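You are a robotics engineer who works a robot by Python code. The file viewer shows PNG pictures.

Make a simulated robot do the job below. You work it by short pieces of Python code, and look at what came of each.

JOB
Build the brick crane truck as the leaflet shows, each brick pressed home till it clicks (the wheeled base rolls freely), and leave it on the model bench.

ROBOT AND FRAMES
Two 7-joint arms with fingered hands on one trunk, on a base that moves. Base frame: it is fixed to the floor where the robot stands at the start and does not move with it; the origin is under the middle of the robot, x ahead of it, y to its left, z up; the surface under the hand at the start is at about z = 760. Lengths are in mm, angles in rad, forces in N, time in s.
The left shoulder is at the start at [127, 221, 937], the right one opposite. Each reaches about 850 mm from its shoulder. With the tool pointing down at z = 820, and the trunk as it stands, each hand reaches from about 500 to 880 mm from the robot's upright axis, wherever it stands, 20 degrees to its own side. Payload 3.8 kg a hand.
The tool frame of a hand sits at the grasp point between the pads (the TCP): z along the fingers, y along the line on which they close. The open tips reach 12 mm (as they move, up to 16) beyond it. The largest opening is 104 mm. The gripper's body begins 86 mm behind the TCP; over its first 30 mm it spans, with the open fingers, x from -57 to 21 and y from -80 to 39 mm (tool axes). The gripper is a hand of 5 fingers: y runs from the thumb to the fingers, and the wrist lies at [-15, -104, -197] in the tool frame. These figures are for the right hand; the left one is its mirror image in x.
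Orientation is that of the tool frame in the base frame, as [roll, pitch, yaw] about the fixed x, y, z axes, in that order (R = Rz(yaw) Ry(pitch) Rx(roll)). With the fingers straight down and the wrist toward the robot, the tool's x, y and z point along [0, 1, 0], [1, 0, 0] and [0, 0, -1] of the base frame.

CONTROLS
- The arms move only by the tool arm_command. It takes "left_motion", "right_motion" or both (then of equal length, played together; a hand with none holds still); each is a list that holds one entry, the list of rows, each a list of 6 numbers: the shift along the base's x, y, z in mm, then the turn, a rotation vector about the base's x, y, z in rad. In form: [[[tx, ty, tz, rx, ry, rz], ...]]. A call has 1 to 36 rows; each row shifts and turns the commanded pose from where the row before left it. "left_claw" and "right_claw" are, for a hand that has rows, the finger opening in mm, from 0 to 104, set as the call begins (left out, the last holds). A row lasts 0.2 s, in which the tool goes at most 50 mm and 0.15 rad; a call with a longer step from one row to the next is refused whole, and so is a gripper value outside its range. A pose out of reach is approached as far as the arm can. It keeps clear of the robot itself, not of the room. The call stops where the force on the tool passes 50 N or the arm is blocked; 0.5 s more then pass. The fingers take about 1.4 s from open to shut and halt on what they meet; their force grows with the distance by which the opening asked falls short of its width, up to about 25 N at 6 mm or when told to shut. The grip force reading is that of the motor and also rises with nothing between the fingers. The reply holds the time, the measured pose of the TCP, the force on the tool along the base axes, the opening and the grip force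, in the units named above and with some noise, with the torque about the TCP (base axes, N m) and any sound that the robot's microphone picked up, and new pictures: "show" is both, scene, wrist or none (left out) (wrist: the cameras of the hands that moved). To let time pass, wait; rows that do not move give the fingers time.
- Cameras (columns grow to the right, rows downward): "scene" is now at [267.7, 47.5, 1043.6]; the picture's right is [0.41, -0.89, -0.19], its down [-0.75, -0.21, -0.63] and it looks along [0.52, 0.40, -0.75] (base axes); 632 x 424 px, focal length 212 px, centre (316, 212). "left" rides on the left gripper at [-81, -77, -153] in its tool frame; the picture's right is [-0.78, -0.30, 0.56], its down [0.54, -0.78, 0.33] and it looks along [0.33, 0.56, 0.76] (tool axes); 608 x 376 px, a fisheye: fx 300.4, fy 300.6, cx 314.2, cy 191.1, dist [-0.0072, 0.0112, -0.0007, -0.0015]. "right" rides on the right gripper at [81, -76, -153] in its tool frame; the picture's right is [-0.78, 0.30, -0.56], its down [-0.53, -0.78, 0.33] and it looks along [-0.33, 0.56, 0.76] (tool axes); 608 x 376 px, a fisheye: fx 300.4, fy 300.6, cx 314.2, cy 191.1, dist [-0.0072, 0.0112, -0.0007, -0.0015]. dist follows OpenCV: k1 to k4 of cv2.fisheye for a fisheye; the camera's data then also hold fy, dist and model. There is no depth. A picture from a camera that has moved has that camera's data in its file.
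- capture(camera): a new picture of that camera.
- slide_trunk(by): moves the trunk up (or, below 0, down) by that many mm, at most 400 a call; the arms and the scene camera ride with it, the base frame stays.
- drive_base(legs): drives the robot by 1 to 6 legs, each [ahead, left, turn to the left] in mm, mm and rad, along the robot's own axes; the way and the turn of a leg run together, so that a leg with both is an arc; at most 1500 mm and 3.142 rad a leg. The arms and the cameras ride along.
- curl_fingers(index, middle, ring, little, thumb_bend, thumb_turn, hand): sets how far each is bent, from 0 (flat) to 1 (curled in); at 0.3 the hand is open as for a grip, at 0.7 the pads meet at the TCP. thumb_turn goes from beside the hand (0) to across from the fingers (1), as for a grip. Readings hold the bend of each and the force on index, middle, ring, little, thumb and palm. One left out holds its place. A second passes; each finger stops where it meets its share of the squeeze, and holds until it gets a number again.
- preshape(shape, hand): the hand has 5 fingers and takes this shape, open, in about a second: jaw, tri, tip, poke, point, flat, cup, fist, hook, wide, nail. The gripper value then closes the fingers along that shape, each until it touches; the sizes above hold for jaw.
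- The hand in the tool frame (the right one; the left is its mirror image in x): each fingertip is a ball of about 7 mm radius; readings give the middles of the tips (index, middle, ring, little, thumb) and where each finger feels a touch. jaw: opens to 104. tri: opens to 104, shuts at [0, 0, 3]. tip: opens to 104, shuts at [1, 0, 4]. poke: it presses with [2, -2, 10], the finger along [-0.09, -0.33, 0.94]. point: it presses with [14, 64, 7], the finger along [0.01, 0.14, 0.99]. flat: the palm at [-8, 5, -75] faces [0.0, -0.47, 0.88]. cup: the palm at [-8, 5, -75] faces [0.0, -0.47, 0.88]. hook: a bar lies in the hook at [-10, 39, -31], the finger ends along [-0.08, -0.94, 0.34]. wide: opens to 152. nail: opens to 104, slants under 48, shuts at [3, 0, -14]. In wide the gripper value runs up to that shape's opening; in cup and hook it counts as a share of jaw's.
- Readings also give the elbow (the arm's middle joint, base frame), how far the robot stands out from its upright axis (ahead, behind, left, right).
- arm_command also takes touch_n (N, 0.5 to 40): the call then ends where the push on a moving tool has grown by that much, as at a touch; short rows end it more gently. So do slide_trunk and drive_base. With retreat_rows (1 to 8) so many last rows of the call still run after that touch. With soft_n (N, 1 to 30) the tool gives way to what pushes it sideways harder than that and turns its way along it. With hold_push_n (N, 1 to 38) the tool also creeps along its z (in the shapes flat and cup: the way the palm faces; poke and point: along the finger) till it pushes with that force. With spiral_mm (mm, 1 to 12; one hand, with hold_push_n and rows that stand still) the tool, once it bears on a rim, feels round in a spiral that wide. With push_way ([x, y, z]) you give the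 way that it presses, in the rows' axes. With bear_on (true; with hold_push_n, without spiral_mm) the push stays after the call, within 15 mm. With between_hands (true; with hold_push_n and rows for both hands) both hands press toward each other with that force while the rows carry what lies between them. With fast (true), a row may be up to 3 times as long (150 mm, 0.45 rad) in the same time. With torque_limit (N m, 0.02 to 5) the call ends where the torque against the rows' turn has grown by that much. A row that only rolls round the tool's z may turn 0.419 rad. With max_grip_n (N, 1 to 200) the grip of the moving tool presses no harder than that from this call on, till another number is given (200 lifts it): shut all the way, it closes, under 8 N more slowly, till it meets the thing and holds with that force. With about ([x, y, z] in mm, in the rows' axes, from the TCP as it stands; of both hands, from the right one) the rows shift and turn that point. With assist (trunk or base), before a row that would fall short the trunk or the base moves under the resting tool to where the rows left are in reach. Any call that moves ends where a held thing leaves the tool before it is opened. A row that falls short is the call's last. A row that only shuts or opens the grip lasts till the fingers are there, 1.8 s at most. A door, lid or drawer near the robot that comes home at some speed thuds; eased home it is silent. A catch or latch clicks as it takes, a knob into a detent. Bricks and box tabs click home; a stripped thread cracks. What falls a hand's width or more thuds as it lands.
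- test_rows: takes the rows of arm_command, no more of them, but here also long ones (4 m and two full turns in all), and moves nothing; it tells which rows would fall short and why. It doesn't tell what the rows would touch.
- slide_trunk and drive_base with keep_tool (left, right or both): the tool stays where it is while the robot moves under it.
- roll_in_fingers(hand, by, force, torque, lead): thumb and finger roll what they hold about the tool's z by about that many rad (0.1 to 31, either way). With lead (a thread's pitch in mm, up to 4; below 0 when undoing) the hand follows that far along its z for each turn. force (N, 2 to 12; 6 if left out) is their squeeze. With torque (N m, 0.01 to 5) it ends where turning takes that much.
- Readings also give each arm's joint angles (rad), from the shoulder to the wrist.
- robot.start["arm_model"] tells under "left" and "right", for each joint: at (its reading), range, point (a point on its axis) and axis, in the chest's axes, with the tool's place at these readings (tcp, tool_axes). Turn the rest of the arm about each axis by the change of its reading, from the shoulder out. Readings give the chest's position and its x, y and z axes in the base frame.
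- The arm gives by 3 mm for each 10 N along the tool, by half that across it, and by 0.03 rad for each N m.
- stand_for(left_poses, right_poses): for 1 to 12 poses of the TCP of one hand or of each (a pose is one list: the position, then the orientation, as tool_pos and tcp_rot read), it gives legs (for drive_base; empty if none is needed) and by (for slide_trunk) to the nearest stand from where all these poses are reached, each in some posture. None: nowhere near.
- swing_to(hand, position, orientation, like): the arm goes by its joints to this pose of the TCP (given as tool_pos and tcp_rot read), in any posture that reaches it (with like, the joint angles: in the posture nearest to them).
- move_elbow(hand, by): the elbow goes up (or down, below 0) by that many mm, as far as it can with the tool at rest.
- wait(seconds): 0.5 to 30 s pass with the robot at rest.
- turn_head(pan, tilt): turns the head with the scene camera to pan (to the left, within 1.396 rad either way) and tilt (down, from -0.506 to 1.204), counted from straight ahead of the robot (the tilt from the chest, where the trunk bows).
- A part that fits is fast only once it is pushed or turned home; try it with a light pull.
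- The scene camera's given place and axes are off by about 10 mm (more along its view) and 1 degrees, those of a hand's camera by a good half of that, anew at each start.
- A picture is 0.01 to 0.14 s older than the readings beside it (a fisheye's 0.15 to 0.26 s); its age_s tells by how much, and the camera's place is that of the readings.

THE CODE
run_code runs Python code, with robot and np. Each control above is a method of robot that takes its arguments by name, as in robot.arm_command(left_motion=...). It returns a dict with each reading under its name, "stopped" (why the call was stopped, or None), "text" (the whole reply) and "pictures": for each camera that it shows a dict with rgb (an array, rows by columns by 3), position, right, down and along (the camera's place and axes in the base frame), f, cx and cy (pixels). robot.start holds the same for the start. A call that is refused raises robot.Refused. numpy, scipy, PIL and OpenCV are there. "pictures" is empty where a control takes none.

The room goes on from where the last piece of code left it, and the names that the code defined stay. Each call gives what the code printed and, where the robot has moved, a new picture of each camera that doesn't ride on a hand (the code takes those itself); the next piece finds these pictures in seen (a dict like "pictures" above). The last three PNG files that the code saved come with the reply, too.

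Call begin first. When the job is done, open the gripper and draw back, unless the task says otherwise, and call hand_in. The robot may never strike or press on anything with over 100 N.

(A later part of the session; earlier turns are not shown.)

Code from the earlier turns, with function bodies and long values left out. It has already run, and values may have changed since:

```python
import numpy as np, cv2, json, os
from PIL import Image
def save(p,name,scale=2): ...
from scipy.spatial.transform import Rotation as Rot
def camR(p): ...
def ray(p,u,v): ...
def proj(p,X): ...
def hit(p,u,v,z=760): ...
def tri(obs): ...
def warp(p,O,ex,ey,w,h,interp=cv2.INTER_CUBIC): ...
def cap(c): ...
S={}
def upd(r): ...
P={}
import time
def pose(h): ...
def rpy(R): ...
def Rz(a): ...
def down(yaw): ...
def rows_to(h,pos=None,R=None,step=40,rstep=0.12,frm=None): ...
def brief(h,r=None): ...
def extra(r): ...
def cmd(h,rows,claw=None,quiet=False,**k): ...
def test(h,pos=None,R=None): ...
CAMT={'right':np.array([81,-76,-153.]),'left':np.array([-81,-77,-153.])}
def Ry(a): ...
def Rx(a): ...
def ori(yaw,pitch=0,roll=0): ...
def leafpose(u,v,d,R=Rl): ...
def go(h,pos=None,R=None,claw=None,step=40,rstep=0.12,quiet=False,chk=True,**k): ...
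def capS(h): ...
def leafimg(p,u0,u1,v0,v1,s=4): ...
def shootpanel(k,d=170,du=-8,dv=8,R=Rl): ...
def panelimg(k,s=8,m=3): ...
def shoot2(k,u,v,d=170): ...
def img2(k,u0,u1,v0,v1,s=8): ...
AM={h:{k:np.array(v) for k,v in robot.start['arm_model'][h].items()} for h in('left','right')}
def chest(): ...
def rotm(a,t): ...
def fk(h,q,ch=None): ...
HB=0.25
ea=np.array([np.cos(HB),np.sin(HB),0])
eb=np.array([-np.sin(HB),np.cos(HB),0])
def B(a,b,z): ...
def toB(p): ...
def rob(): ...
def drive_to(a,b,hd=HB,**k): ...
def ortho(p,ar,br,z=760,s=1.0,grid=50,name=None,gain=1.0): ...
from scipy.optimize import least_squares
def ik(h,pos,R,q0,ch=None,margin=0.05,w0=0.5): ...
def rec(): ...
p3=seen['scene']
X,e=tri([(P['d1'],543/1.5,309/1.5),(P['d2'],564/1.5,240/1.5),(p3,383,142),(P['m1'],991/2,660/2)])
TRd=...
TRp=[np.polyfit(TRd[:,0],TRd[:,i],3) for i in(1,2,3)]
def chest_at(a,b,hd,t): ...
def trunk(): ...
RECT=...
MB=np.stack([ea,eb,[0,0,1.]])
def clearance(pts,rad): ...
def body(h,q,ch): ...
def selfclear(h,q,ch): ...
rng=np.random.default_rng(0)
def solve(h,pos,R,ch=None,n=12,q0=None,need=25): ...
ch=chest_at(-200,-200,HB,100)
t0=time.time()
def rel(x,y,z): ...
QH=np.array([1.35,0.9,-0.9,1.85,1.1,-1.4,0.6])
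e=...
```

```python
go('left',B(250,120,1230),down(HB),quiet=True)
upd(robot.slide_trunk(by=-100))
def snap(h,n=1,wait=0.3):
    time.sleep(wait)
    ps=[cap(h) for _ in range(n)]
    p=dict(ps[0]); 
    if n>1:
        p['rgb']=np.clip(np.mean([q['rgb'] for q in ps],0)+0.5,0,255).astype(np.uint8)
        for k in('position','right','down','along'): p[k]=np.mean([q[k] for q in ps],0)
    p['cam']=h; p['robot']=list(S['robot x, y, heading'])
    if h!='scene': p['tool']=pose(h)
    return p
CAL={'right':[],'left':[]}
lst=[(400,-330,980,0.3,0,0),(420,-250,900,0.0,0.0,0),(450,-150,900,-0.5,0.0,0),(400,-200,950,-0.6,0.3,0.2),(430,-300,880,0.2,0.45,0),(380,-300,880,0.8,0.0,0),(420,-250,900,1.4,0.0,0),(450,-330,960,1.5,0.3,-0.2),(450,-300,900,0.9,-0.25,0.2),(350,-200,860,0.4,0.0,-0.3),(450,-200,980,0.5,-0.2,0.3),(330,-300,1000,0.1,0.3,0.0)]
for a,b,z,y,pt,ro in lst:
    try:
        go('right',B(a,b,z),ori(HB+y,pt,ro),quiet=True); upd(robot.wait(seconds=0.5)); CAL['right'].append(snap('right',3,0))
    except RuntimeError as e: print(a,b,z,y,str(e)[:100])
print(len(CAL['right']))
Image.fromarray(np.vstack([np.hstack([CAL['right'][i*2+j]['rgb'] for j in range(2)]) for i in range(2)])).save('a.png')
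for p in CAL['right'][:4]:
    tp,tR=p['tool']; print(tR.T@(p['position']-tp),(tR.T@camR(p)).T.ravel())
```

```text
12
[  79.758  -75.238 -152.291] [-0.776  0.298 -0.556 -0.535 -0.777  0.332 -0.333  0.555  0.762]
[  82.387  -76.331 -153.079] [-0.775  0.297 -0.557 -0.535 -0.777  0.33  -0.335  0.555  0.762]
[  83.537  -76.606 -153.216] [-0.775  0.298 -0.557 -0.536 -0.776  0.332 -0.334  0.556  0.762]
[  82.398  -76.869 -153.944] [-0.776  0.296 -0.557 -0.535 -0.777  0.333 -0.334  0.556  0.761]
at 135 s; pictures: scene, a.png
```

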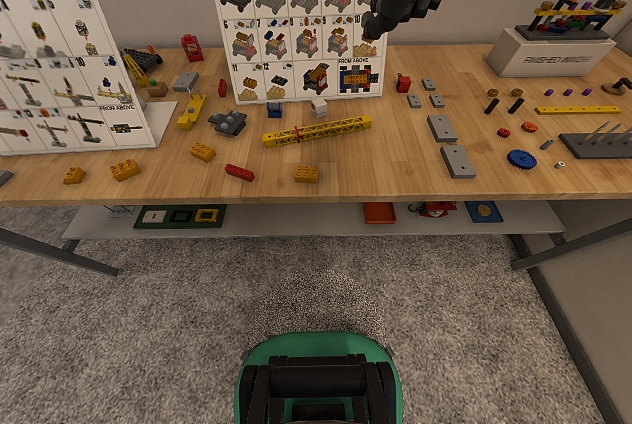

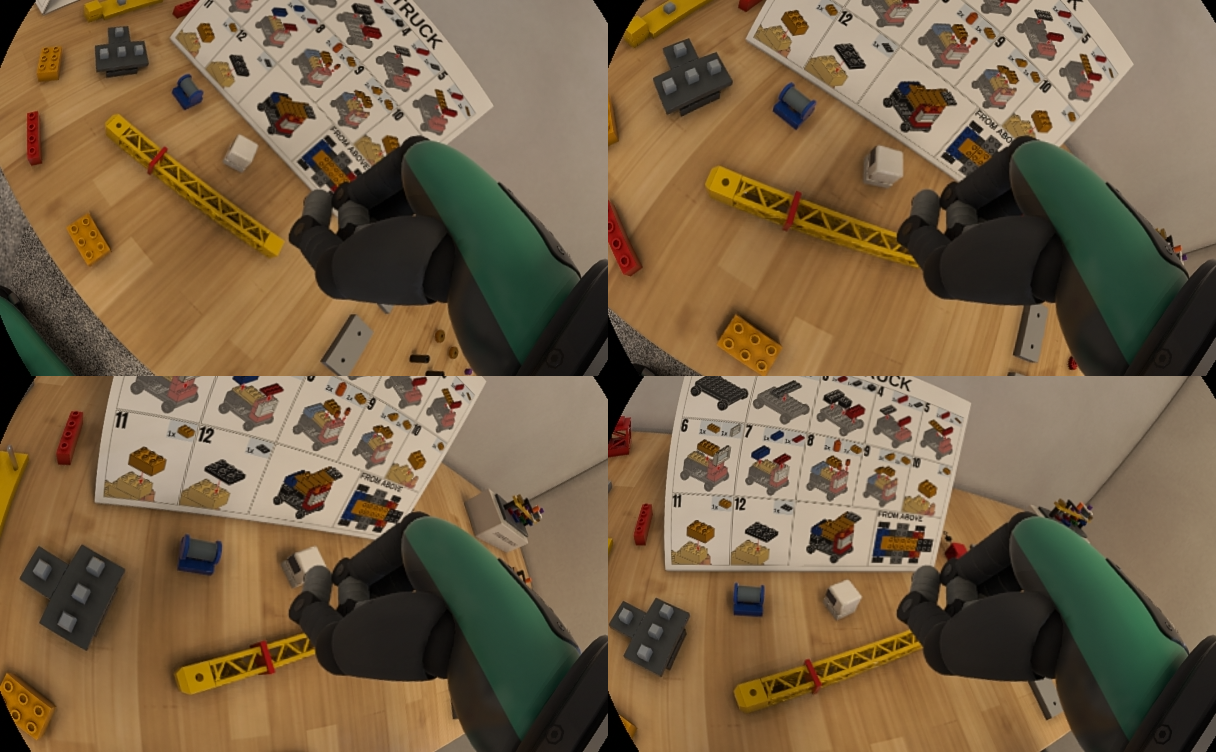

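```python
from scipy.sparse import lil_matrix
sift=cv2.SIFT_create(contrastThreshold=0.02)
def handmask(h,s=1):
    m=np.ones((376,608),np.uint8)*255
    poly=np.array([[280,230],[295,185],[400,128],[440,135],[608,255],[608,376],[440,376],[440,312],[310,305]])
    if h=='left': poly=np.c_[608-poly[:,0],poly[:,1]]
    if h!='scene': cv2.fillPoly(m,[poly],0)
    yy,xx=np.mgrid[:376,:608]; m[np.hypot(xx-304,yy-188)>315]=0
    return cv2.resize(m,None,fx=s,fy=s,interpolation=cv2.INTER_NEAREST)
def feats(p):
    g=cv2.cvtColor(p['rgb'],cv2.COLOR_RGB2GRAY); g=cv2.resize(g,None,fx=2,fy=2,interpolation=cv2.INTER_CUBIC)
    k,d=sift.detectAndCompute(g,handmask(p['cam'],2) if p['cam']!='scene' else None)
    ok=[i for i,x in enumerate(k) if x.size<16]
    uv=(np.array([k[i].pt for i in ok])-0.25+0.5)/2-0.5; d=d[ok]; d=np.sqrt(d/d.sum(1,keepdims=True))
    return uv,d
def tracks(ps,gate=0.03):
    F=[feats(p) for p in ps]; RY=[ray(p,f[0][:,0],f[0][:,1]) for p,f in zip(ps,F)]
    par={}
    def find(x):
        while par.setdefault(x,x)!=x: x=par[x]
        return x
    for i in range(len(ps)):
        for j in range(i+1,len(ps)):
            t=ps[j]['position']-ps[i]['position']; t/=np.linalg.norm(t)
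            n=np.cross(t,RY[i]); n/=np.linalg.norm(n,axis=1,keepdims=True)
            E=np.abs(n@RY[j].T); D=np.sqrt(np.maximum(0,2-2*F[i][1]@F[j][1].T)); D[E>gate*2]=9
            o=np.argsort(D,1)[:,:2]; ii=np.arange(len(D)); d1=D[ii,o[:,0]]; d2=D[ii,o[:,1]]
            ok=(d1<0.38)&(d1<0.7*d2)&(D.argmin(0)[o[:,0]]==ii)
            for a in ii[ok]: par[find((i,a))]=find((j,o[a,0]))
    G={}
    for x in list(par): G.setdefault(find(x),[]).append(x)
    T=[]
    for g in G.values():
        if len(g)<3 or len({x[0] for x in g})<len(g): continue
        X,e=tri([(ps[i],*F[i][0][a]) for i,a in g])
        if np.abs(e).max()<12 and X[2]>700 and X[2]<1100: T.append((X,[(i,F[i][0][a]) for i,a in g]))
    return T
def withpose(p,pos,R):
    q=dict(p); q['position']=pos; q['right'],q['down'],q['along']=R.T; return q
def BA(ps,T,model,x0,prior=None):
    obs=[(k,i,uv) for k,(X,o) in enumerate(T) for i,uv in o]
    K=np.array([o[0] for o in obs]);I=np.array([o[1] for o in obs]);UV=np.array([o[2] for o in obs])
    def res(x,w,ret=False):
        cs=model(x); D=np.zeros((len(K),3)); C=np.zeros((len(K),3))
        for i,c in enumerate(cs):
            m=I==i; D[m]=ray(c,UV[m,0],UV[m,1]); C[m]=c['position']
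        M=(np.eye(3)-D[:,:,None]*D[:,None,:])*w[:,None,None]**2
        A=np.zeros((len(T),3,3));b=np.zeros((len(T),3)); np.add.at(A,K,M); np.add.at(b,K,(M@C[...,None])[...,0])
        X=np.linalg.solve(A+1e-12*np.eye(3),b[...,None])[...,0]; V=X[K]-C; dist=np.linalg.norm(V,axis=1)
        r=np.cross(V/dist[:,None],D)*300
        if ret: return X,r,dist
        r=(r*(w*dist0/300)[:,None]).ravel()
        return np.r_[r,prior(x)] if prior else r
    w=np.ones(len(K)); x=np.array(x0,float)
    for it,sc in enumerate((3,1.5,0.7,0.5,0.5)):
        X,r,dist0=res(x,w,True); e=np.linalg.norm(r,axis=1); w=300/dist0/np.sqrt(1+(e/sc)**2)
        x=least_squares(res,x,args=(w,),max_nfev=8,x_scale='jac').x
    X,r,d=res(x,w,True); e=np.linalg.norm(r,axis=1)
    print('obs',len(e),'median px',np.median(e).round(3),'p80',np.percentile(e,80).round(3))
    return x,X
ps=CAL['right']; T=tracks(ps); print(len(T))
def rv(w): return Rot.from_rotvec(w).as_matrix()
mA=lambda x:[withpose(p,p['position']+camR(p)@x[:3],camR(p)@rv(x[3:6])) for p in ps]
xa,Xa=BA(ps,T,mA,np.zeros(6)); print('picture pose',xa)
R0=np.mean([p['tool'][1].T@camR(p) for p in ps],0); R0=Rot.from_matrix(R0).as_matrix()
mB=lambda x:[withpose(p,p['tool'][0]+p['tool'][1]@(CAMT['right']+R0@x[:3]),p['tool'][1]@R0@rv(x[3:6])) for p in ps]
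xb,Xb=BA(ps,T,mB,np.zeros(6)); print('tool pose',xb)
for X in(Xa,Xb): print(np.histogram(X[:,2],np.arange(750,790,2))[0])
```

```text
1279
obs 6023 median px 0.437 p80 0.838
picture pose [-0.746 -1.545 12.547  0.005  0.003 -0.   ]
obs 6023 median px 0.329 p80 0.683
tool pose [-2.379 -1.687 11.97   0.005  0.005 -0.003]
[ 0  2  1  2  9 17  7  6  4  6  8 20 16 11 14 19 31 20 13]
[ 0  0  2  1 11 13 11  4  4  6 11 18 13 15 12 19 28 23 14]
at 135 s; pictures: none, as the robot has not moved
```

```python
n=len(ps)
def mC(x):
    out=[]
    for i,p in enumerate(ps):
        d=x[9+6*i:15+6*i]; tp=p['tool'][0]+d[:3]; tR=rv(d[3:])@p['tool'][1]
        q=withpose(p,tp+tR@(CAMT['right']+R0@x[:3]),tR@R0@rv(x[3:6])); q['f']=p['f']*(1+x[6]); q['fy']=p['fy']*(1+x[6]); q['cx']=p['cx']+x[7]; q['cy']=p['cy']+x[8]; out.append(q)
    return out
pr=lambda x:np.r_[(x[9:].reshape(-1,6)/[1,1,1,.003,.003,.003]).ravel()*0.5,x[6]/0.01*0.3,x[7:9]*0.3]
xc,Xc=BA(ps,T,mC,np.r_[xb,0,0,0,np.zeros(6*n)],pr); print(xc[:9]*[1,1,1,1000,1000,1000,1000,1,1])
d=xc[9:].reshape(-1,6)*[1,1,1,1000,1000,1000]
for p,di in zip(ps,d):
    dp=p['position']-(p['tool'][0]+p['tool'][1]@CAMT['right'])
    print(di.round(1),'| pic-tool',dp.round(1),(Rot.from_matrix(camR(p)@(p['tool'][1]@R0).T).as_rotvec()*1000).round(1))
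m=(Xc[:,2]<772); print(np.sort(Xc[m,2]).round(1))
```

```text
obs 6023 median px 0.167 p80 0.339
[-0.848 -1.626 10.964  2.477  6.976 -0.191  1.334  1.003  0.749]
[-0.1 -0.5 -0.  -0.7  2.7  0.6] | pic-tool [ 1.3 -0.7 -0.7] [0.2 1.2 0.1]
[-0.1  0.4  0.1 -1.9  1.7 -1. ] | pic-tool [-0.7  1.3  0.1] [-1.6  1.2 -1. ]
[-0.2  0.3 -0.2  0.2 -1.2  0.3] | pic-tool [0.1 2.6 0.2] [-0.3  0.8  0.4]
[-0.2  0.1  0.  -0.7 -0.5 -1.6] | pic-tool [-0.7  1.5  0.9] [ 0.2 -0.3 -1.4]
[ 0.2  0.2 -0.1  1.3  0.3  2.5] | pic-tool [-0.5 -0.6  0.1] [1.5 0.1 2.7]
[-0.   1.1  0.1  0.3 -0.8  0.5] | pic-tool [0.3 0.6 0.3] [ 1.  -2.5 -0.1]
[-0.6 -0.6  0.   0.  -0.7  0.5] | pic-tool [-0.8  0.2  0.2] [0.1 1.3 1.3]
[-0.4  0.3 -0.   0.4 -0.2 -1.1] | pic-tool [-0.4 -0.6 -1. ] [ 2.2 -0.3  1.2]
[ 1.  -0.4  0.4  1.9  0.5 -1.7] | pic-tool [1.4 1.1 1.3] [-0.1  0.1 -1.4]
[ 0.6 -0.4  0.  -1.  -0.8 -0.4] | pic-tool [-0.9  1.2  0.6] [-3.   0.8 -0.2]
[ 0.   0.2 -0.1  0.1  0.8  0.6] | pic-tool [-0.2  0.8  1.4] [-0.6  0.6 -1.5]
[-0.2 -0.5 -0.2 -0.1 -0.7  0.5] | pic-tool [-0.9  0.4  0.1] [0.4 0.3 0.5]
[701.7 726.8 739.  749.1 752.7 755.5 760.3 760.7 760.9 761.  761.  761.2 761.3 761.3 761.3 761.5 761.5 761.6 761.6 761.7 761.8 762.  762.  762.1 762.3 762.3
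 762.4 762.7 763.  763.1 763.7 763.9 764.  764.1 764.2 764.3 764.8 764.8 764.9 765.2 765.4 765.6 765.9 765.9 766.1 768.5 768.8 768.9 769.  769.2 769.8 770.
 770.2 770.5 770.5 770.6 770.9 771.5 771.6]
at 135 s; pictures: none, as the robot has not moved
```

```python
for i in range(5):
    upd(robot.wait(seconds=0.5)); p=cap('right'); print(S['right_tool_pos'],S['right_tcp_rot'],p['position'],p['along'],S['right_joint angles'],S['chest position'],S['robot x, y, heading'])
for i in range(5):
    cmd('right',[[0,0,1.0*(-1)**i,0,0,0]],quiet=True); p=cap('right'); print(S['right_tool_pos'],S['right_tcp_rot'],p['position'],p['along'],fk('right',S['right_joint angles'])[0])
```

```text
[396.7, -209.4, 1000.2] [2.836, 0.0, 1.919] [ 256.8 -171.4 1122.3] [ 0.829 -0.053 -0.556] [2.253, 0.918, -1.599, 2.232, 1.045, -1.326, 1.292] [-96.6, -231.1, 1050.7] [-142.4, -242.0, 0.228]
[396.6, -209.4, 1000.2] [2.836, -0.001, 1.92] [ 256.8 -171.4 1122.3] [ 0.829 -0.053 -0.556] [2.253, 0.918, -1.599, 2.232, 1.045, -1.326, 1.29] [-96.6, -231.0, 1050.7] [-142.4, -242.0, 0.228]
[396.6, -209.4, 1000.2] [2.835, 0.0, 1.919] [ 256.8 -171.4 1122.3] [ 0.829 -0.054 -0.556] [2.253, 0.918, -1.599, 2.232, 1.045, -1.326, 1.29] [-96.6, -231.0, 1050.7] [-142.4, -242.0, 0.228]
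[396.6, -209.4, 1000.2] [2.835, -0.001, 1.92] [ 256.8 -171.4 1122.3] [ 0.829 -0.054 -0.556] [2.253, 0.918, -1.599, 2.232, 1.045, -1.326, 1.29] [-96.6, -231.0, 1050.7] [-142.4, -242.0, 0.228]
[396.6, -209.4, 1000.2] [2.835, -0.001, 1.92] [ 256.7 -171.4 1122.3] [ 0.829 -0.053 -0.556] [2.253, 0.918, -1.599, 2.232, 1.045, -1.326, 1.29] [-96.6, -231.0, 1050.7] [-142.4, -242.0, 0.228]
[395.8, -208.6, 1001.2] [2.835, -0.001, 1.92] [ 256.6 -171.7 1126.4] [ 0.827 -0.053 -0.559] [ 395.626 -209.389 1001.54 ]
[395.5, -206.9, 1000.6] [2.834, 0.0, 1.916] [ 256.5 -172.3 1123.6] [ 0.828 -0.055 -0.559] [ 395.703 -209.03   999.466]
[395.7, -206.9, 1001.0] [2.836, -0.002, 1.919] [ 256.7 -172.3 1124.1] [ 0.827 -0.055 -0.559] [ 395.707 -208.33  1001.213]
[395.8, -206.8, 1001.1] [2.834, -0.002, 1.921] [ 256.8 -172.2 1124. ] [ 0.828 -0.055 -0.558] [ 395.707 -208.33  1001.213]
[395.2, -207.7, 999.8] [2.836, -0.001, 1.921] [ 257.2 -173.  1122.7] [ 0.828 -0.053 -0.559] [ 395.47  -208.722 1000.83 ]
at 140 s; pictures: scene
```

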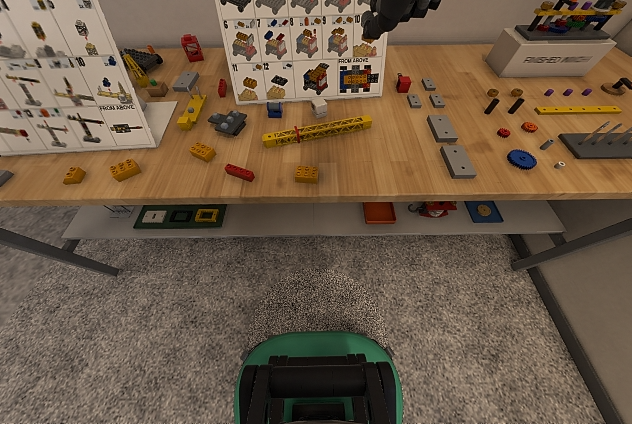

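```python
go('right',B(280,-520,1100),down(HB),quiet=True)
for a,b,z,y,pt,ro in lst:
    try:
        go('left',B(a,-380-b,z),ori(HB-y,pt,-ro),quiet=True); upd(robot.wait(seconds=0.5)); CAL['left'].append(snap('left',3,0))
    except RuntimeError as e: print(a,b,z,y,str(e)[:100])
go('left',B(280,60,1100),down(HB),quiet=True)
ps=CAL['right']+CAL['left']; T=tracks(ps); print(len(T),len(ps))
RN={h:Rot.from_matrix(np.mean([p['tool'][1].T@camR(p) for p in CAL[h]],0)).as_matrix() for h in CAL}
TN={h:np.mean([p['tool'][1].T@(p['position']-p['tool'][0]) for p in CAL[h]],0) for h in CAL}; print(TN)
def toolest(p):
    h=p['cam']; R2=camR(p)@RN[h].T; tR=p['tool'][1]; tR=rv(0.4*Rot.from_matrix(R2@tR.T).as_rotvec())@tR
    t2=p['position']-tR@CAMT[h]
    return 0.7*p['tool'][0]+0.3*t2,tR
TE=[toolest(p) for p in ps]
def mD(x):
    out=[]
    for i,p in enumerate(ps):
        h=p['cam']; c=x[:6] if h=='right' else x[6:12]
        d=x[12+6*i:18+6*i]; tp=TE[i][0]+d[:3]; tR=rv(d[3:])@TE[i][1]
        out.append(withpose(p,tp+tR@(CAMT[h]+RN[h]@c[:3]),tR@RN[h]@rv(c[3:6])))
    return out
pr=lambda x:(x[12:].reshape(-1,6)/[.5,.5,.5,.0012,.0012,.0012]).ravel()*0.4
t0=time.time()
xd,Xd=BA(ps,T,mD,np.r_[xb,np.zeros(6),np.zeros(6*len(ps))],pr); print(xd[:12].reshape(2,6)*[1,1,1,1000,1000,1000],time.time()-t0)
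d=xd[12:].reshape(-1,6)*[1,1,1,1000,1000,1000]; print(d.std(0),d[:12].mean(0),d[12:].mean(0))
m=(Xd[:,2]<768)&(Xd[:,2]>755); print(np.sort(Xd[m,2]).round(1))
```

```text
1812 24
{'right': array([  81.646,  -76.07 , -153.43 ]), 'left': array([ -81.556,  -77.094, -152.798])}
obs 10974 median px 0.187 p80 0.382
[[ -1.079  -1.861  10.688   4.961   3.162  -2.095]
 [  5.064   2.952 -10.36   -6.867  -4.999   1.986]] 35.35203289985657
[0.35  0.451 0.369 0.636 0.637 0.791] [ 0.04   0.045 -0.001  0.008  0.17  -0.005] [-0.039 -0.045  0.001  0.081 -0.103 -0.054]
[757.  758.1 758.3 758.3 758.5 758.6 758.8 758.8 758.8 759.  759.1 759.2 759.4 759.4 759.5 759.5 759.7 759.7 759.7 759.7 759.8 759.8 759.8 759.8 759.8 759.9
 759.9 759.9 759.9 760.  760.  760.  760.  760.  760.1 760.1 760.1 760.1 760.1 760.1 760.2 760.2 760.2 760.2 760.2 760.3 760.3 760.3 760.4 760.4 760.5 760.5
 760.5 760.5 760.5 760.5 760.6 760.6 760.6 760.7 760.8 760.8 760.8 760.9 761.  761.1 761.3 761.3 761.3 761.4 761.6 762.1 762.4 762.5 762.6 762.6 763.  763.1
 763.2 763.2 763.2 763.2 763.3 763.3 763.4 763.4 763.6 763.9 764.  764.  764.4 764.5 764.6 764.6 764.6 764.7 764.9 764.9 764.9 765.1 765.1 765.1 765.2 765.4
 765.7 765.8 765.8 765.8 766.3 766.5 766.6 766.6 766.9 766.9 767.4]
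at 169 s; pictures: scene
```

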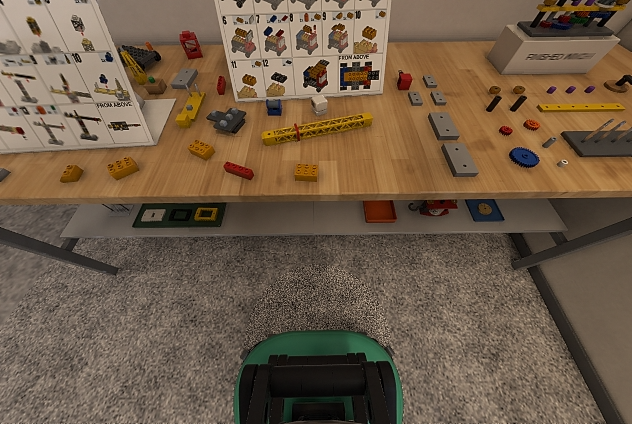

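```python
MOUNT={}
for h,c in(('right',xd[:6]),('left',xd[6:12])): MOUNT[h]=(CAMT[h]+RN[h]@c[:3],RN[h]@rv(c[3:6]))
def fix(p):
    if p['cam']=='scene': return p
    tp,tR=toolest(p); t,R=MOUNT[p['cam']]; q=withpose(p,tp+tR@t,tR@R); q['tool']=(tp,tR); return q
def shot(h,n=3,wait=0.5):
    if wait: upd(robot.wait(seconds=wait))
    return fix(snap(h,n,0))
CB=mD(xd)
print(np.array([toB(hit(c,*proj(c,B(320,-200,779)),779)) for c in CB[:1]]))
ortho(CB[1],(260,620),(-560,120),s=2,name='a.png')
r=upd(robot.preshape(shape='tri',hand='right')); print(S['right_fingertips'],S['right_opening'])
go('right',B(330,-215,850),down(HB),claw=50); cmd('right',[[0]*6]*4); print(S['right_fingertips'],S['right_opening'])
p=shot('right'); P['y1']=p; save(p,'b.png')
```

```text
[[ 320. -200.  779.]]
[[8.0, 54.5, 3.9], [-9.4, 50.6, 5.2], [-24.4, -8.1, -58.5], [-36.2, -9.0, -63.3], [2.1, -56.6, 3.2]] 94.1
right pos [375.3, -124.3, 849.7] rpy [-3.134, 0.001, 1.819] F [0.0, -0.2, 0.4] open 49.7 grip 0.1 t 172.9  ["right joints allow a turn about the tool's z of: [2.269, -3.84]"]
right pos [374.9, -126.0, 851.0] rpy [-3.138, 0.0, 1.82] F [-0.6, -0.3, 0.0] open 49.7 grip 0.0 t 173.7  ['left_mean force: [0.19, 0.19, 0.13]', 'right_mean force: [0.08, 0.16, -0.26]', "right joints allow a turn about the tool's z of: [2.269, -3.84]"]
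[[9.4, 32.3, 4.5], [-9.5, 32.5, 4.2], [-24.9, -6.5, -55.0], [-37.3, -7.4, -61.6], [-0.2, -33.3, 3.5]] 49.7
at 174 s; pictures: scene, a.png, b.png
```

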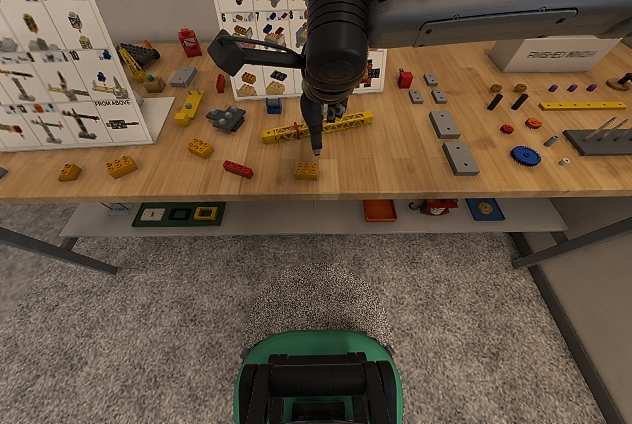

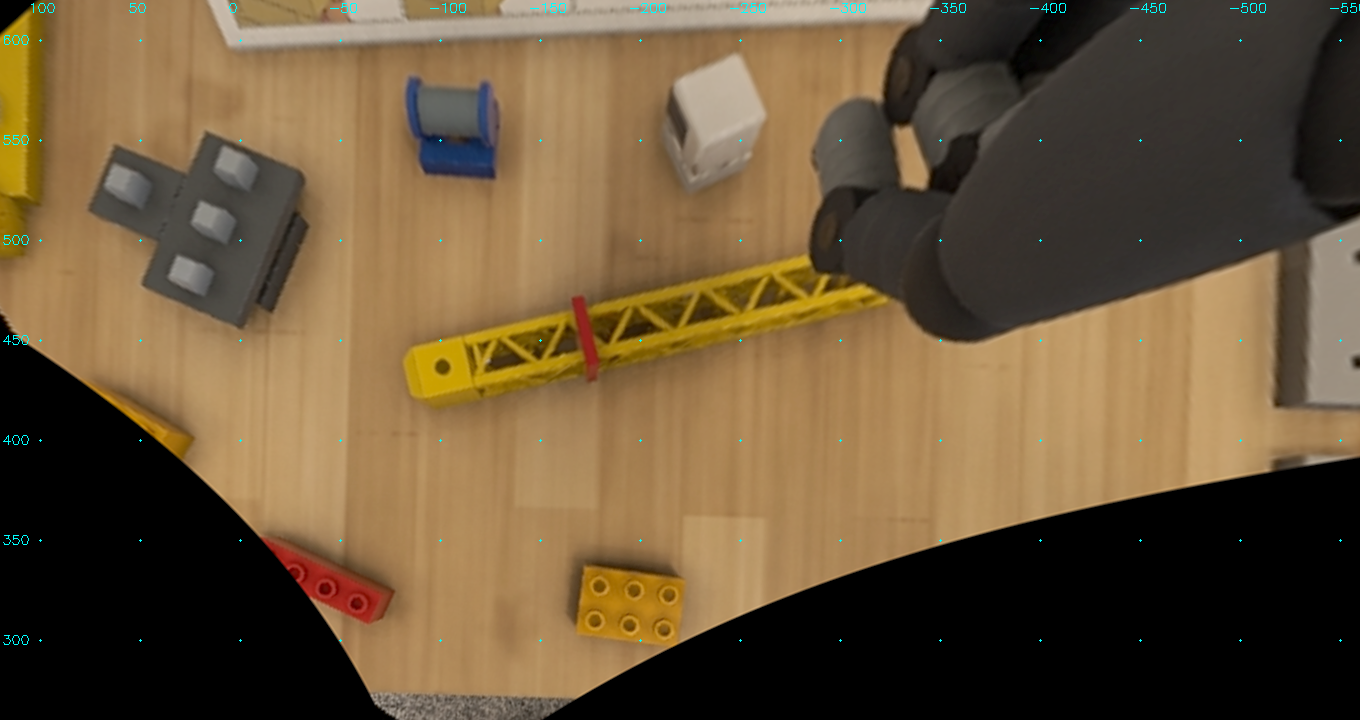

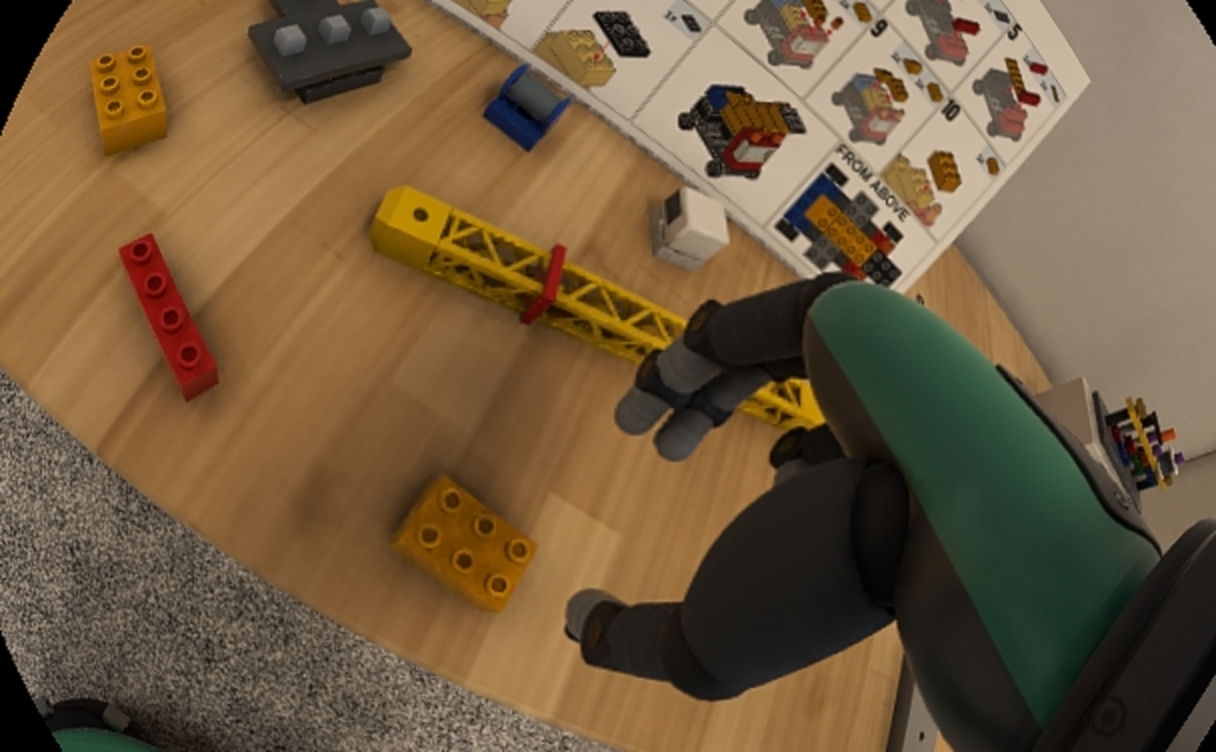

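```python
import shutil,importlib
print([shutil.which(x) for x in('gcc','cc','g++','clang','tcc')],os.cpu_count())
for m in('numba','torch','jax','skimage','matplotlib'):
    print(m,importlib.util.find_spec(m) is not None)
def zoom(p,X,r=40,s=8,gain=1.0):
    u,v=proj(p,X); M=np.array([[s,0,s*(r-u)],[0,s,s*(r-v)]],float)
    im=cv2.warpAffine(p['rgb'],M,(int(2*r*s),int(2*r*s)),flags=cv2.INTER_CUBIC)
    return (255*np.clip(im/255.*gain,0,1)**0.7).astype(np.uint8)
go('right',B(330,-245,810),down(HB)); p2=shot('right'); P['y2']=p2
Image.fromarray(np.hstack([zoom(P['y1'],B(318,-196,775),45,7),zoom(p2,B(318,-196,775),45,7)])).save('a.png')
```

```text
[None, None, None, None, None] 2
numba False
torch False
jax False
skimage False
matplotlib False
right pos [378.6, -157.0, 810.9] rpy [-3.138, 0.0, 1.82] F [1.0, -0.7, -0.6] open 49.7 grip 0.0 t 175.1  ["right joints allow a turn about the tool's z of: [1.92, -3.84]"]
at 176 s; pictures: scene, a.png
```

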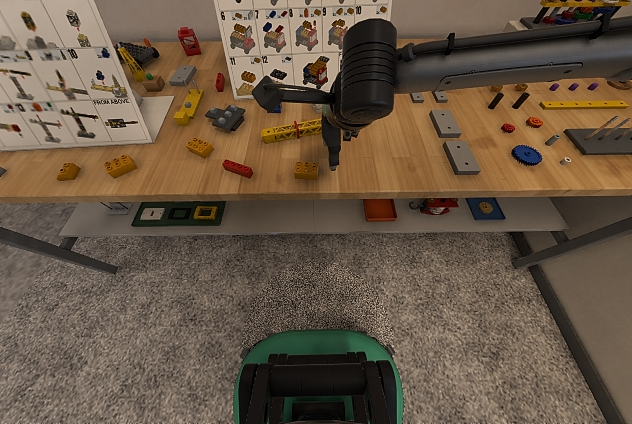

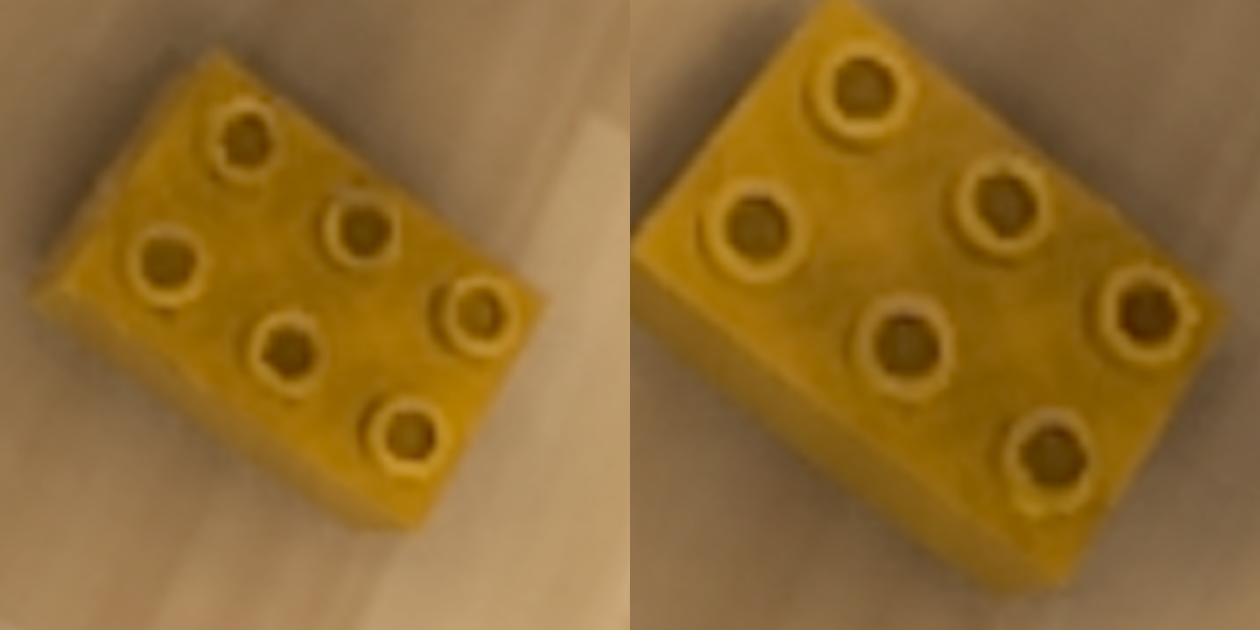

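```python
from scipy.optimize import minimize
from scipy.ndimage import map_coordinates
G=dict(P=16.0,HB=19.2,SH=3.6,RO=4.75,RI=2.95,GAP=0.2)
def part(nx,ny,pl,kind='box'): return dict(nx=nx,ny=ny,pl=pl,kind=kind)
def pdim(pt): return pt['nx']*G['P']/2-G['GAP'],pt['ny']*G['P']/2-G['GAP'],pt['pl']*G['HB']/3
def pstuds(pt):
    s=[((i-(pt['nx']-1)/2)*G['P'],(j-(pt['ny']-1)/2)*G['P']) for i in range(pt['nx']) for j in range(pt['ny'])]
    if pt['kind']=='slope': s=[x for x in s if x[0]>0]
    return s
def pedges(pt):
    # list of (points, outward hint or tangent, kind)
    X,Y,H=pdim(pt); E=[]
    def line(a,b,k='e'):
        a=np.array(a,float);b=np.array(b,float);L=np.linalg.norm(b-a); n=max(1,int(round(L/16)))
        m=max(3,int(L/n/1.5))
        for s in range(n):
            t=(s+(np.arange(m)+0.5)/m)/n; t=0.5+(t-0.5)*(1-1.5/L)
            E.append((a+t[:,None]*(b-a),np.tile((b-a)/L,(m,1)),k))
    def circ(c,r,k,nq=4,m=4):
        for s in range(nq):
            t=2*np.pi*(s+(np.arange(m)+0.5)/m)/nq
            E.append((np.array(c)+r*np.c_[np.cos(t),np.sin(t),0*t],np.c_[-np.sin(t),np.cos(t),0*t],k))
    if pt['kind']=='round':
        circ((0,0,H),X,'e',6,5); circ((0,0,0),X,'b',6,5)
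    else:
        c=[(-X,-Y),(X,-Y),(X,Y),(-X,Y)]
        if pt['kind']=='slope':
            lip=pt.get('lip',3.5); top=[(-X,-Y,lip),(0,-Y,H),(X,-Y,H),(X,Y,H),(0,Y,H),(-X,Y,lip)]
            for i in range(6): line(top[i],top[(i+1)%6])
            line(top[1],top[4])
            for i in(1,2): line((*c[i],0),(*c[i],H))
        else:
            for i in range(4):
                line((*c[i],H),(*c[(i+1)%4],H)); line((*c[i],0),(*c[i],H))
        for i in range(4): line((*c[i],0),(*c[(i+1)%4],0),'b')
    for x,y in pstuds(pt):
        circ((x,y,H+G['SH']),G['RI'],'i'); circ((x,y,H+G['SH']),G['RO'],'o')
    return E
def pbox(pt):
    X,Y,H=pdim(pt)
    if pt['kind']=='round': return [np.array([[-X*.8,-Y*.8,0],[X*.8,Y*.8,H]])]
    if pt['kind']=='slope': return [np.array([[0,-Y,0],[X,Y,H]]),np.array([[-X/2,-Y,0],[0,Y,H/2]]),np.array([[-X,-Y,0],[0,Y,3]])]
    return [np.array([[-X,-Y,0],[X,Y,H]])]
def TF(pos,R=np.eye(3)):
    T=np.eye(4);T[:3,:3]=R;T[:3,3]=pos;return T
def app(T,X): return np.asarray(X)@T[:3,:3].T+T[:3,3]
def inv(T): return np.linalg.inv(T)
def occluded(C,X,objs,shrink=0.25):
    oc=np.zeros(len(X),bool)
    for pt,T in objs:
        Ti=inv(T); c=app(Ti,C); x=app(Ti,X); d=x-c; d[np.abs(d)<1e-9]=1e-9
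        for bx in pbox(pt):
            t0=(bx[0]+shrink-c)/d; t1=(bx[1]-shrink-c)/d
            a=np.minimum(t0,t1).max(1); b=np.maximum(t0,t1).min(1); oc|=(a<b)&(a<1)&(b>0)
    return oc
def hmask(p,tips=None):
    h=p['cam']; m=np.ones((376,608),np.uint8)*255
    if h=='scene': return np.ones(p['rgb'].shape[:2],np.uint8)*255
    yy,xx=np.mgrid[:376,:608]; m[np.hypot(xx-304,yy-188)>318]=0; m[:3]=0;m[-3:]=0;m[:,:3]=0;m[:,-3:]=0
    sg=1 if h=='right' else -1
    def mir(P): P=np.array(P,float); return P if h=='right' else np.c_[628-P[:,0],P[:,1]]
    cv2.fillPoly(m,[mir([[398,150],[410,134],[440,138],[608,255],[608,376],[440,376],[440,305],[370,352],[338,340],[338,285],[360,250],[384,236],[384,210],[398,200]]).astype(np.int32)],0)
    tips=p.get('tips') if tips is None else tips
    if tips is not None:
        tp,tR=p['tool']
        def capsule(A,Bq,r0,r1):
            for t in np.linspace(0,1,14):
                X=tp+tR@(A+(Bq-A)*t); uv=proj(p,X); rr=300*(r0+(r1-r0)*t)/np.linalg.norm(X-p['position'])
                cv2.circle(m,(int(round(uv[0])),int(round(uv[1]))),int(np.ceil(rr)),0,-1)
        for k in(0,1):
            A=np.array(tips[k],float)
            if A[2]<-30: continue
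            J=np.array([A[0],0.62*A[1]+27,A[2]-45]); K=np.array([A[0],38,-80.])
            capsule(A,J,8.3,11.5); capsule(J,K,11.5,12)
        A=np.array(tips[4],float); J=A+[0,-2,-24]; K=np.array([-2*sg,-36,-75.])
        capsule(A,J,8.3,9.5); capsule(J,K,9.5,15)
    return m
def prep(p):
    if '_L' not in p:
        f=(p['rgb'].astype(np.float32)/255+0.01)**0.6
        p['_L']={}
        for sg in(0.0,1.2): p['_L'][sg]=cv2.resize(cv2.GaussianBlur(f,(0,0),sg) if sg else f,None,fx=3,fy=3,interpolation=cv2.INTER_CUBIC)
    return p['_L']
def samp(L,uv):
    u=np.clip((uv[:,0]+0.5)*3-0.5,0,L.shape[1]-1.01); v=np.clip((uv[:,1]+0.5)*3-0.5,0,L.shape[0]-1.01)
    i=v.astype(int);j=u.astype(int);a=(v-i)[:,None];b=(u-j)[:,None]
    return (L[i,j]*(1-b)+L[i,j+1]*b)*(1-a)+(L[i+1,j]*(1-b)+L[i+1,j+1]*b)*a
def flat(items):
    Pn=[];Tn=[];Gi=[];K=[];g=0
    for pt,T in items:
        for x,t,k in pedges(pt):
            Pn.append(app(T,x));Tn.append(t@T[:3,:3].T);Gi+=[g]*len(x);K.append(k);g+=1
    return np.vstack(Pn),np.vstack(Tn),np.array(Gi),np.array(K)
class View:
    def __init__(s,p,items,T,occ=(),extra_mask=None):
        s.p=p; X,Tn,Gi,K=flat(items); W=app(T,X); uv=proj(p,W); m=hmask(p)
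        if extra_mask is not None: m=m&extra_mask
        ins=(uv[:,0]>0)&(uv[:,1]>0)&(uv[:,0]<m.shape[1]-1)&(uv[:,1]<m.shape[0]-1)
        ok=ins.copy(); ok[ins]=m[uv[ins,1].round().astype(int),uv[ins,0].round().astype(int)]>0
        ok&=~occluded(p['position'],W,[(pt,T@Ti) for pt,Ti in items])
        if occ: ok&=~occluded(p['position'],W,occ,-1.5)
        s.ok=ok; s.X=X[ok]; s.Gi=Gi[ok]; s.K=K
        t=proj(p,app(T,s.X+0.1*Tn[ok]))-uv[ok]; t/=np.maximum(np.linalg.norm(t,axis=1,keepdims=True),1e-9); s.n=np.c_[t[:,1],-t[:,0]]
        s.cnt=np.bincount(s.Gi,minlength=len(K)); s.L=prep(p)
        s.w=np.where(K=='b',0.5,1.0)*np.where((K=='i')|(K=='o'),4,np.minimum(s.cnt,10))*(s.cnt>=3)
    def score(s,T,sg=0.0,X=None):
        uv=proj(s.p,app(T,s.X if X is None else X[s.ok])); d=0.6+sg; L=s.L[sg]
        D=samp(L,uv+d*s.n)-samp(L,uv-d*s.n)
        g=np.stack([np.bincount(s.Gi,D[:,c],len(s.K)) for c in range(3)],1)/np.maximum(s.cnt,1)[:,None]
        v=np.linalg.norm(g,axis=1); lum=g.sum(1)/1.732
        # stud rims are brighter than the hole and than what is round them
        v=np.where(s.K=='i',-lum,np.where(s.K=='o',0.5*(lum+v)*0.7,v))
        return (s.w*np.sign(v)*np.log1p(np.abs(v)/0.03)).sum()
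def dT(x): return TF(x[:3],rv(np.array(x[3:6])/40))   # rotations as mm at 40 mm
def fitpose(ps,items,T0,free=(0,1,5),search=0,yawsearch=0,occ=(),prior=None,masks=None,verbose=True,coarse=True):
    T=T0.copy(); free=list(free)
    def mk(T): return [View(p,items,T,occ,None if masks is None else masks[i]) for i,p in enumerate(ps)]
    V=mk(T)
    if search:
        best=(-1e9,T)
        for yw in (np.arange(-yawsearch,yawsearch+1e-6,0.05) if yawsearch else [0]):
            for x in np.arange(-search,search+.1,1.5):
                for y in np.arange(-search,search+.1,1.5):
                    Tt=T@dT([x,y,0,0,0,yw*40]); sc=sum(v.score(Tt,1.2) for v in V)
                    if sc>best[0]: best=(sc,Tt)
        T=best[1]
    for sg,st in(((1.2,0.8),) if coarse else ())+((0.0,0.4),(0.0,0.15)):
        V=mk(T)
        def f(y):
            x=np.zeros(6);x[free]=y; Tt=T@dT(x); c=-sum(v.score(Tt,sg) for v in V)
            return c+(prior(Tt) if prior else 0)
        n=len(free); r=minimize(f,np.zeros(n),method='Nelder-Mead',options=dict(initial_simplex=np.vstack([np.zeros(n),np.eye(n)*st]),xatol=0.01,fatol=0.01,maxfev=150*n))
        x=np.zeros(6);x[free]=r.x; T=T@dT(x)
    q=[round(v.score(T)/max(v.w.sum(),1),2) for v in V]
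    if verbose: print('fit',desc(T),'q',q,'n',[int(v.ok.sum()) for v in V])
    return T
def desc(T):
    e=Rot.from_matrix(Rz(-HB)@T[:3,:3]).as_euler('xyz'); return f"{toB(T[:3,3]).round(2)} yaw {e[2]:.4f} tilt {e[0]:.3f},{e[1]:.3f}"
def TB(a,b,z,yaw): return TF(B(a,b,z),Rz(HB+yaw))
def overlay(p,sets,X=None,r=50,s=7,gain=1.0,mask=False):
    X=sets[0][1][:3,3]+[0,0,10] if X is None else X
    im=np.ascontiguousarray(zoom(p,X,r,s,gain)); c=proj(p,X)
    if mask:
        M=np.array([[s,0,s*(r-c[0])],[0,s,s*(r-c[1])]],float); mm=cv2.warpAffine(hmask(p),M,im.shape[:2]); cs,_=cv2.findContours((mm>128).astype(np.uint8),cv2.RETR_LIST,cv2.CHAIN_APPROX_NONE); cv2.drawContours(im,cs,-1,(255,0,255),1)
    allo=[[(pt,T@Ti) for pt,Ti in it] for it,T in sets]
    for k,(it,T) in enumerate(sets):
        v=View(p,it,T,sum([o for j,o in enumerate(allo) if j!=k],[])); uv=(proj(p,app(T,v.X))-c+r)*s
        for u in uv: cv2.circle(im,(int(u[0]*4),int(u[1]*4)),5,[(0,255,255),(0,255,0),(255,255,0)][k%3],-1,cv2.LINE_AA,2)
    return im
I4=np.eye(4)
def sv(name,*ims): 
    H=max(i.shape[0] for i in ims); Image.fromarray(np.hstack([np.pad(i,((0,H-i.shape[0]),(0,0),(0,0))) for i in ims])).save(name)
b23=part(3,2,3)
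t0=time.time()
Ty=fitpose([P['y1'],P['y2']],[(b23,I4)],TB(318,-196,760,np.pi/2-0.1),search=6,yawsearch=0.1); print(time.time()-t0)
for p in (P['y1'],P['y2']): fitpose([p],[(b23,I4)],Ty,free=range(6))
sv('a.png',overlay(P['y1'],[([(b23,I4)],Ty)]),overlay(P['y2'],[([(b23,I4)],Ty)]))
```

```text
fit [ 319.24 -193.95  760.  ] yaw 1.4410 tilt 0.000,0.000 q [np.float64(1.48), np.float64(1.51)] n [378, 355]
0.3524818420410156
fit [ 319.38 -193.94  759.62] yaw 1.4435 tilt -0.003,-0.009 q [np.float64(1.48)] n [378]
fit [ 318.87 -193.3   761.29] yaw 1.4460 tilt 0.000,-0.021 q [np.float64(1.53)] n [378]
at 176 s; pictures: a.png
```

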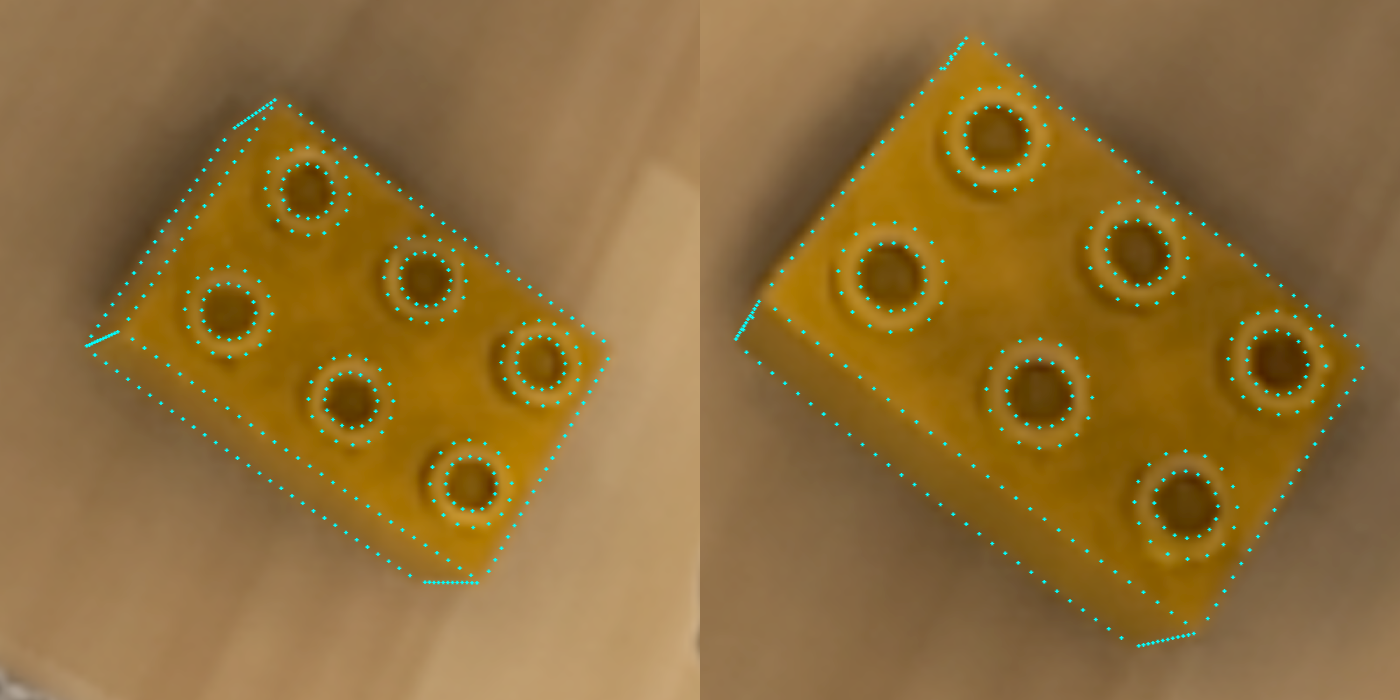

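```python
b14=part(4,1,3)
Ty=fitpose(CB,[(b23,I4)],Ty,coarse=False); 
Tr=fitpose(CB,[(b14,I4)],TB(331,-42,760,np.pi/2-0.42),search=8,yawsearch=0.15)
Ty2=fitpose(CB,[(b23,I4)],TB(405,50,760,np.pi/2-0.5),search=10,yawsearch=0.2)
objs=[(b23,Ty),(b14,Tr),(b23,Ty2)]
VV=[[View(p,[(pt,I4)],T) for p in CB] for pt,T in objs]
keys=['P','HB','SH','RO','RI','GAP']; g0=np.array([G[k] for k in keys])
def fg(x):
    G.update(zip(keys,g0+x[:6]*[0.2,1,1,.5,.5,.5])); c=0
    for k,((pt,T),V) in enumerate(zip(objs,VV)):
        X=flat([(pt,I4)])[0]
        if len(X)!=len(V[0].ok): return 0
        y=x[6+3*k:9+3*k]; c-=sum(v.score(T@dT([y[0],y[1],0,0,0,y[2]]),0.0,X) for v in V if v.ok.sum()>20)
    return c
r=minimize(fg,np.zeros(15),method='Powell',options=dict(xtol=0.01,ftol=1e-5,maxfev=900),bounds=[(-1.5,1.5)]*15); fg(r.x); print(G,r.x[6:])
```

```text
fit [ 319.05 -193.49  760.  ] yaw 1.4402 tilt 0.000,0.000 q [np.float64(1.7), np.float64(1.83), np.float64(0.0), np.float64(0.0), np.float64(1.84), np.float64(1.58), np.float64(1.5), np.float64(1.29), np.float64(1.64), np.float64(1.49), np.float64(1.59), np.float64(1.55), np.float64(1.54), np.float64(1.77), np.float64(1.65), np.float64(1.51), np.float64(1.87), np.float64(1.65), np.float64(1.53), np.float64(1.58), np.float64(1.56), np.float64(1.39), np.float64(1.43), np.float64(1.58)] n [344, 372, 0, 0, 203, 379, 379, 378, 378, 378, 356, 378, 379, 379, 98, 19, 275, 378, 379, 380, 378, 378, 356, 379]
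fit [331.4  -45.36 760.  ] yaw 1.1324 tilt 0.000,0.000 q [np.float64(1.79), np.float64(1.71), np.float64(0.0), np.float64(0.0), np.float64(0.0), np.float64(1.72), np.float64(1.36), np.float64(1.41), np.float64(1.61), np.float64(1.71), np.float64(1.59), np.float64(1.83), np.float64(1.6), np.float64(1.44), np.float64(1.39), np.float64(1.37), np.float64(0.0), np.float64(1.56), np.float64(1.64), np.float64(1.81), np.float64(1.57), np.float64(1.57), np.float64(0.0), np.float64(1.38)] n [314, 215, 0, 0, 0, 314, 314, 314, 314, 314, 314, 316, 317, 200, 211, 147, 0, 314, 298, 314, 295, 318, 0, 314]
fit [399.59  51.49 760.  ] yaw 1.0387 tilt 0.000,0.000 q [np.float64(1.46), np.float64(1.39), np.float64(1.59), np.float64(0.0), np.float64(0.0), np.float64(1.52), np.float64(1.37), np.float64(1.17), np.float64(1.69), np.float64(1.71), np.float64(1.33), np.float64(1.45), np.float64(1.18), np.float64(1.47), np.float64(0.0), np.float64(0.0), np.float64(0.0), np.float64(1.38), np.float64(0.0), np.float64(1.61), np.float64(1.44), np.float64(1.05), np.float64(0.0), np.float64(1.07)] n [378, 64, 216, 0, 0, 165, 378, 378, 130, 23, 378, 381, 381, 44, 0, 0, 0, 166, 0, 197, 218, 256, 0, 378]
{'P': np.float64(16.04143856747789), 'HB': np.float64(18.449602680944967), 'SH': np.float64(5.087356808130087), 'RO': np.float64(4.710994757480962), 'RI': np.float64(2.765252291634568), 'GAP': np.float64(0.39930429162912273)} [-0.011  0.017 -0.024 -0.205 -0.021  0.004 -0.407 -0.041  0.034]
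at 176 s; pictures: none, as the robot has not moved
```

```python
G.update(P=16.0,HB=19.2,SH=4.4,RO=4.7,RI=2.8,GAP=0.3)
import builtins
_snap=snap
def snap(h,n=1,wait=0.3):
    p=_snap(h,n,wait)
    if h!='scene': p['tips']=np.array(S[h+'_fingertips'])
    return p
def pathclear(h,pos,R,verbose=True):
    p0,R0=pose(h); R=R0 if R is None else R; pos=p0 if pos is None else np.array(pos,float); q=np.array(S[h+'_joint angles']); ch=chest()
    w=Rot.from_matrix(R@R0.T).as_rotvec(); n=max(2,int(max(np.linalg.norm(pos-p0)/30,np.linalg.norm(w)/0.15))); m=1e9
    for t in np.linspace(0,1,n+1)[1:]:
        q,e=ik(h,p0+t*(pos-p0),rv(w*t)@R0,q,ch,margin=0.01); L,Rd,_=body(h,q,ch); c=clearance(L,Rd); 
        if c.min()<m: m=c.min(); k=c.argmin()
    return round(m),int(k),round(e,1)
def armclear(h):
    L,Rd,_=body(h,S[h+'_joint angles'],chest()); c=clearance(L,Rd); return round(c.min()),int(c.argmin())
go('right',B(300,-450,1130),down(HB+0.4),quiet=True); go('left',B(280,40,1130),down(HB-0.4),quiet=True)
drive_to(0,-380)
print(armclear('left'),armclear('right'),toB(pose('right')[0]))
for tgt in [(780,-520,1020,1.2),(800,-520,1000,1.4),(760,-500,1050,1.2)]:
    print(tgt,pathclear('right',B(*tgt[:3]),down(HB+tgt[3])),test('right',B(*tgt[:3]),down(HB+tgt[3]))['text'].split('\n')[0][:200])
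```

```text
robot [  -4.337 -380.764    0.   ] 0.255 None []
(243, 23) (300, 23) [ 500.917 -617.836 1129.4  ]
(780, -520, 1020, 1.2) (59, 23, np.float64(47.9)) right hand would fall short: row 7, 8 (row 7: the arm is stretched; short by 35.0 mm and 0.087 rad; no clear posture reaches the last pose from here; it does with the base 200.0 mm ahead and 0.0 to th
(800, -520, 1000, 1.4) (54, 21, np.float64(71.2)) right hand would fall short: row 7, 8, 9 (row 7: the arm is stretched; short by 29.0 mm and 0.087 rad; no clear posture reaches the last pose from here; it does with the base 200.0 mm ahead and 0.0 to
(760, -500, 1050, 1.2) (48, 23, np.float64(40.7)) right hand would fall short: row 7, 8 (row 7: the arm is stretched; short by 25.0 mm and 0.07 rad; no clear posture reaches the last pose from here; it does with the base 200.0 mm ahead and 0.0 to the
at 183 s; pictures: scene
```

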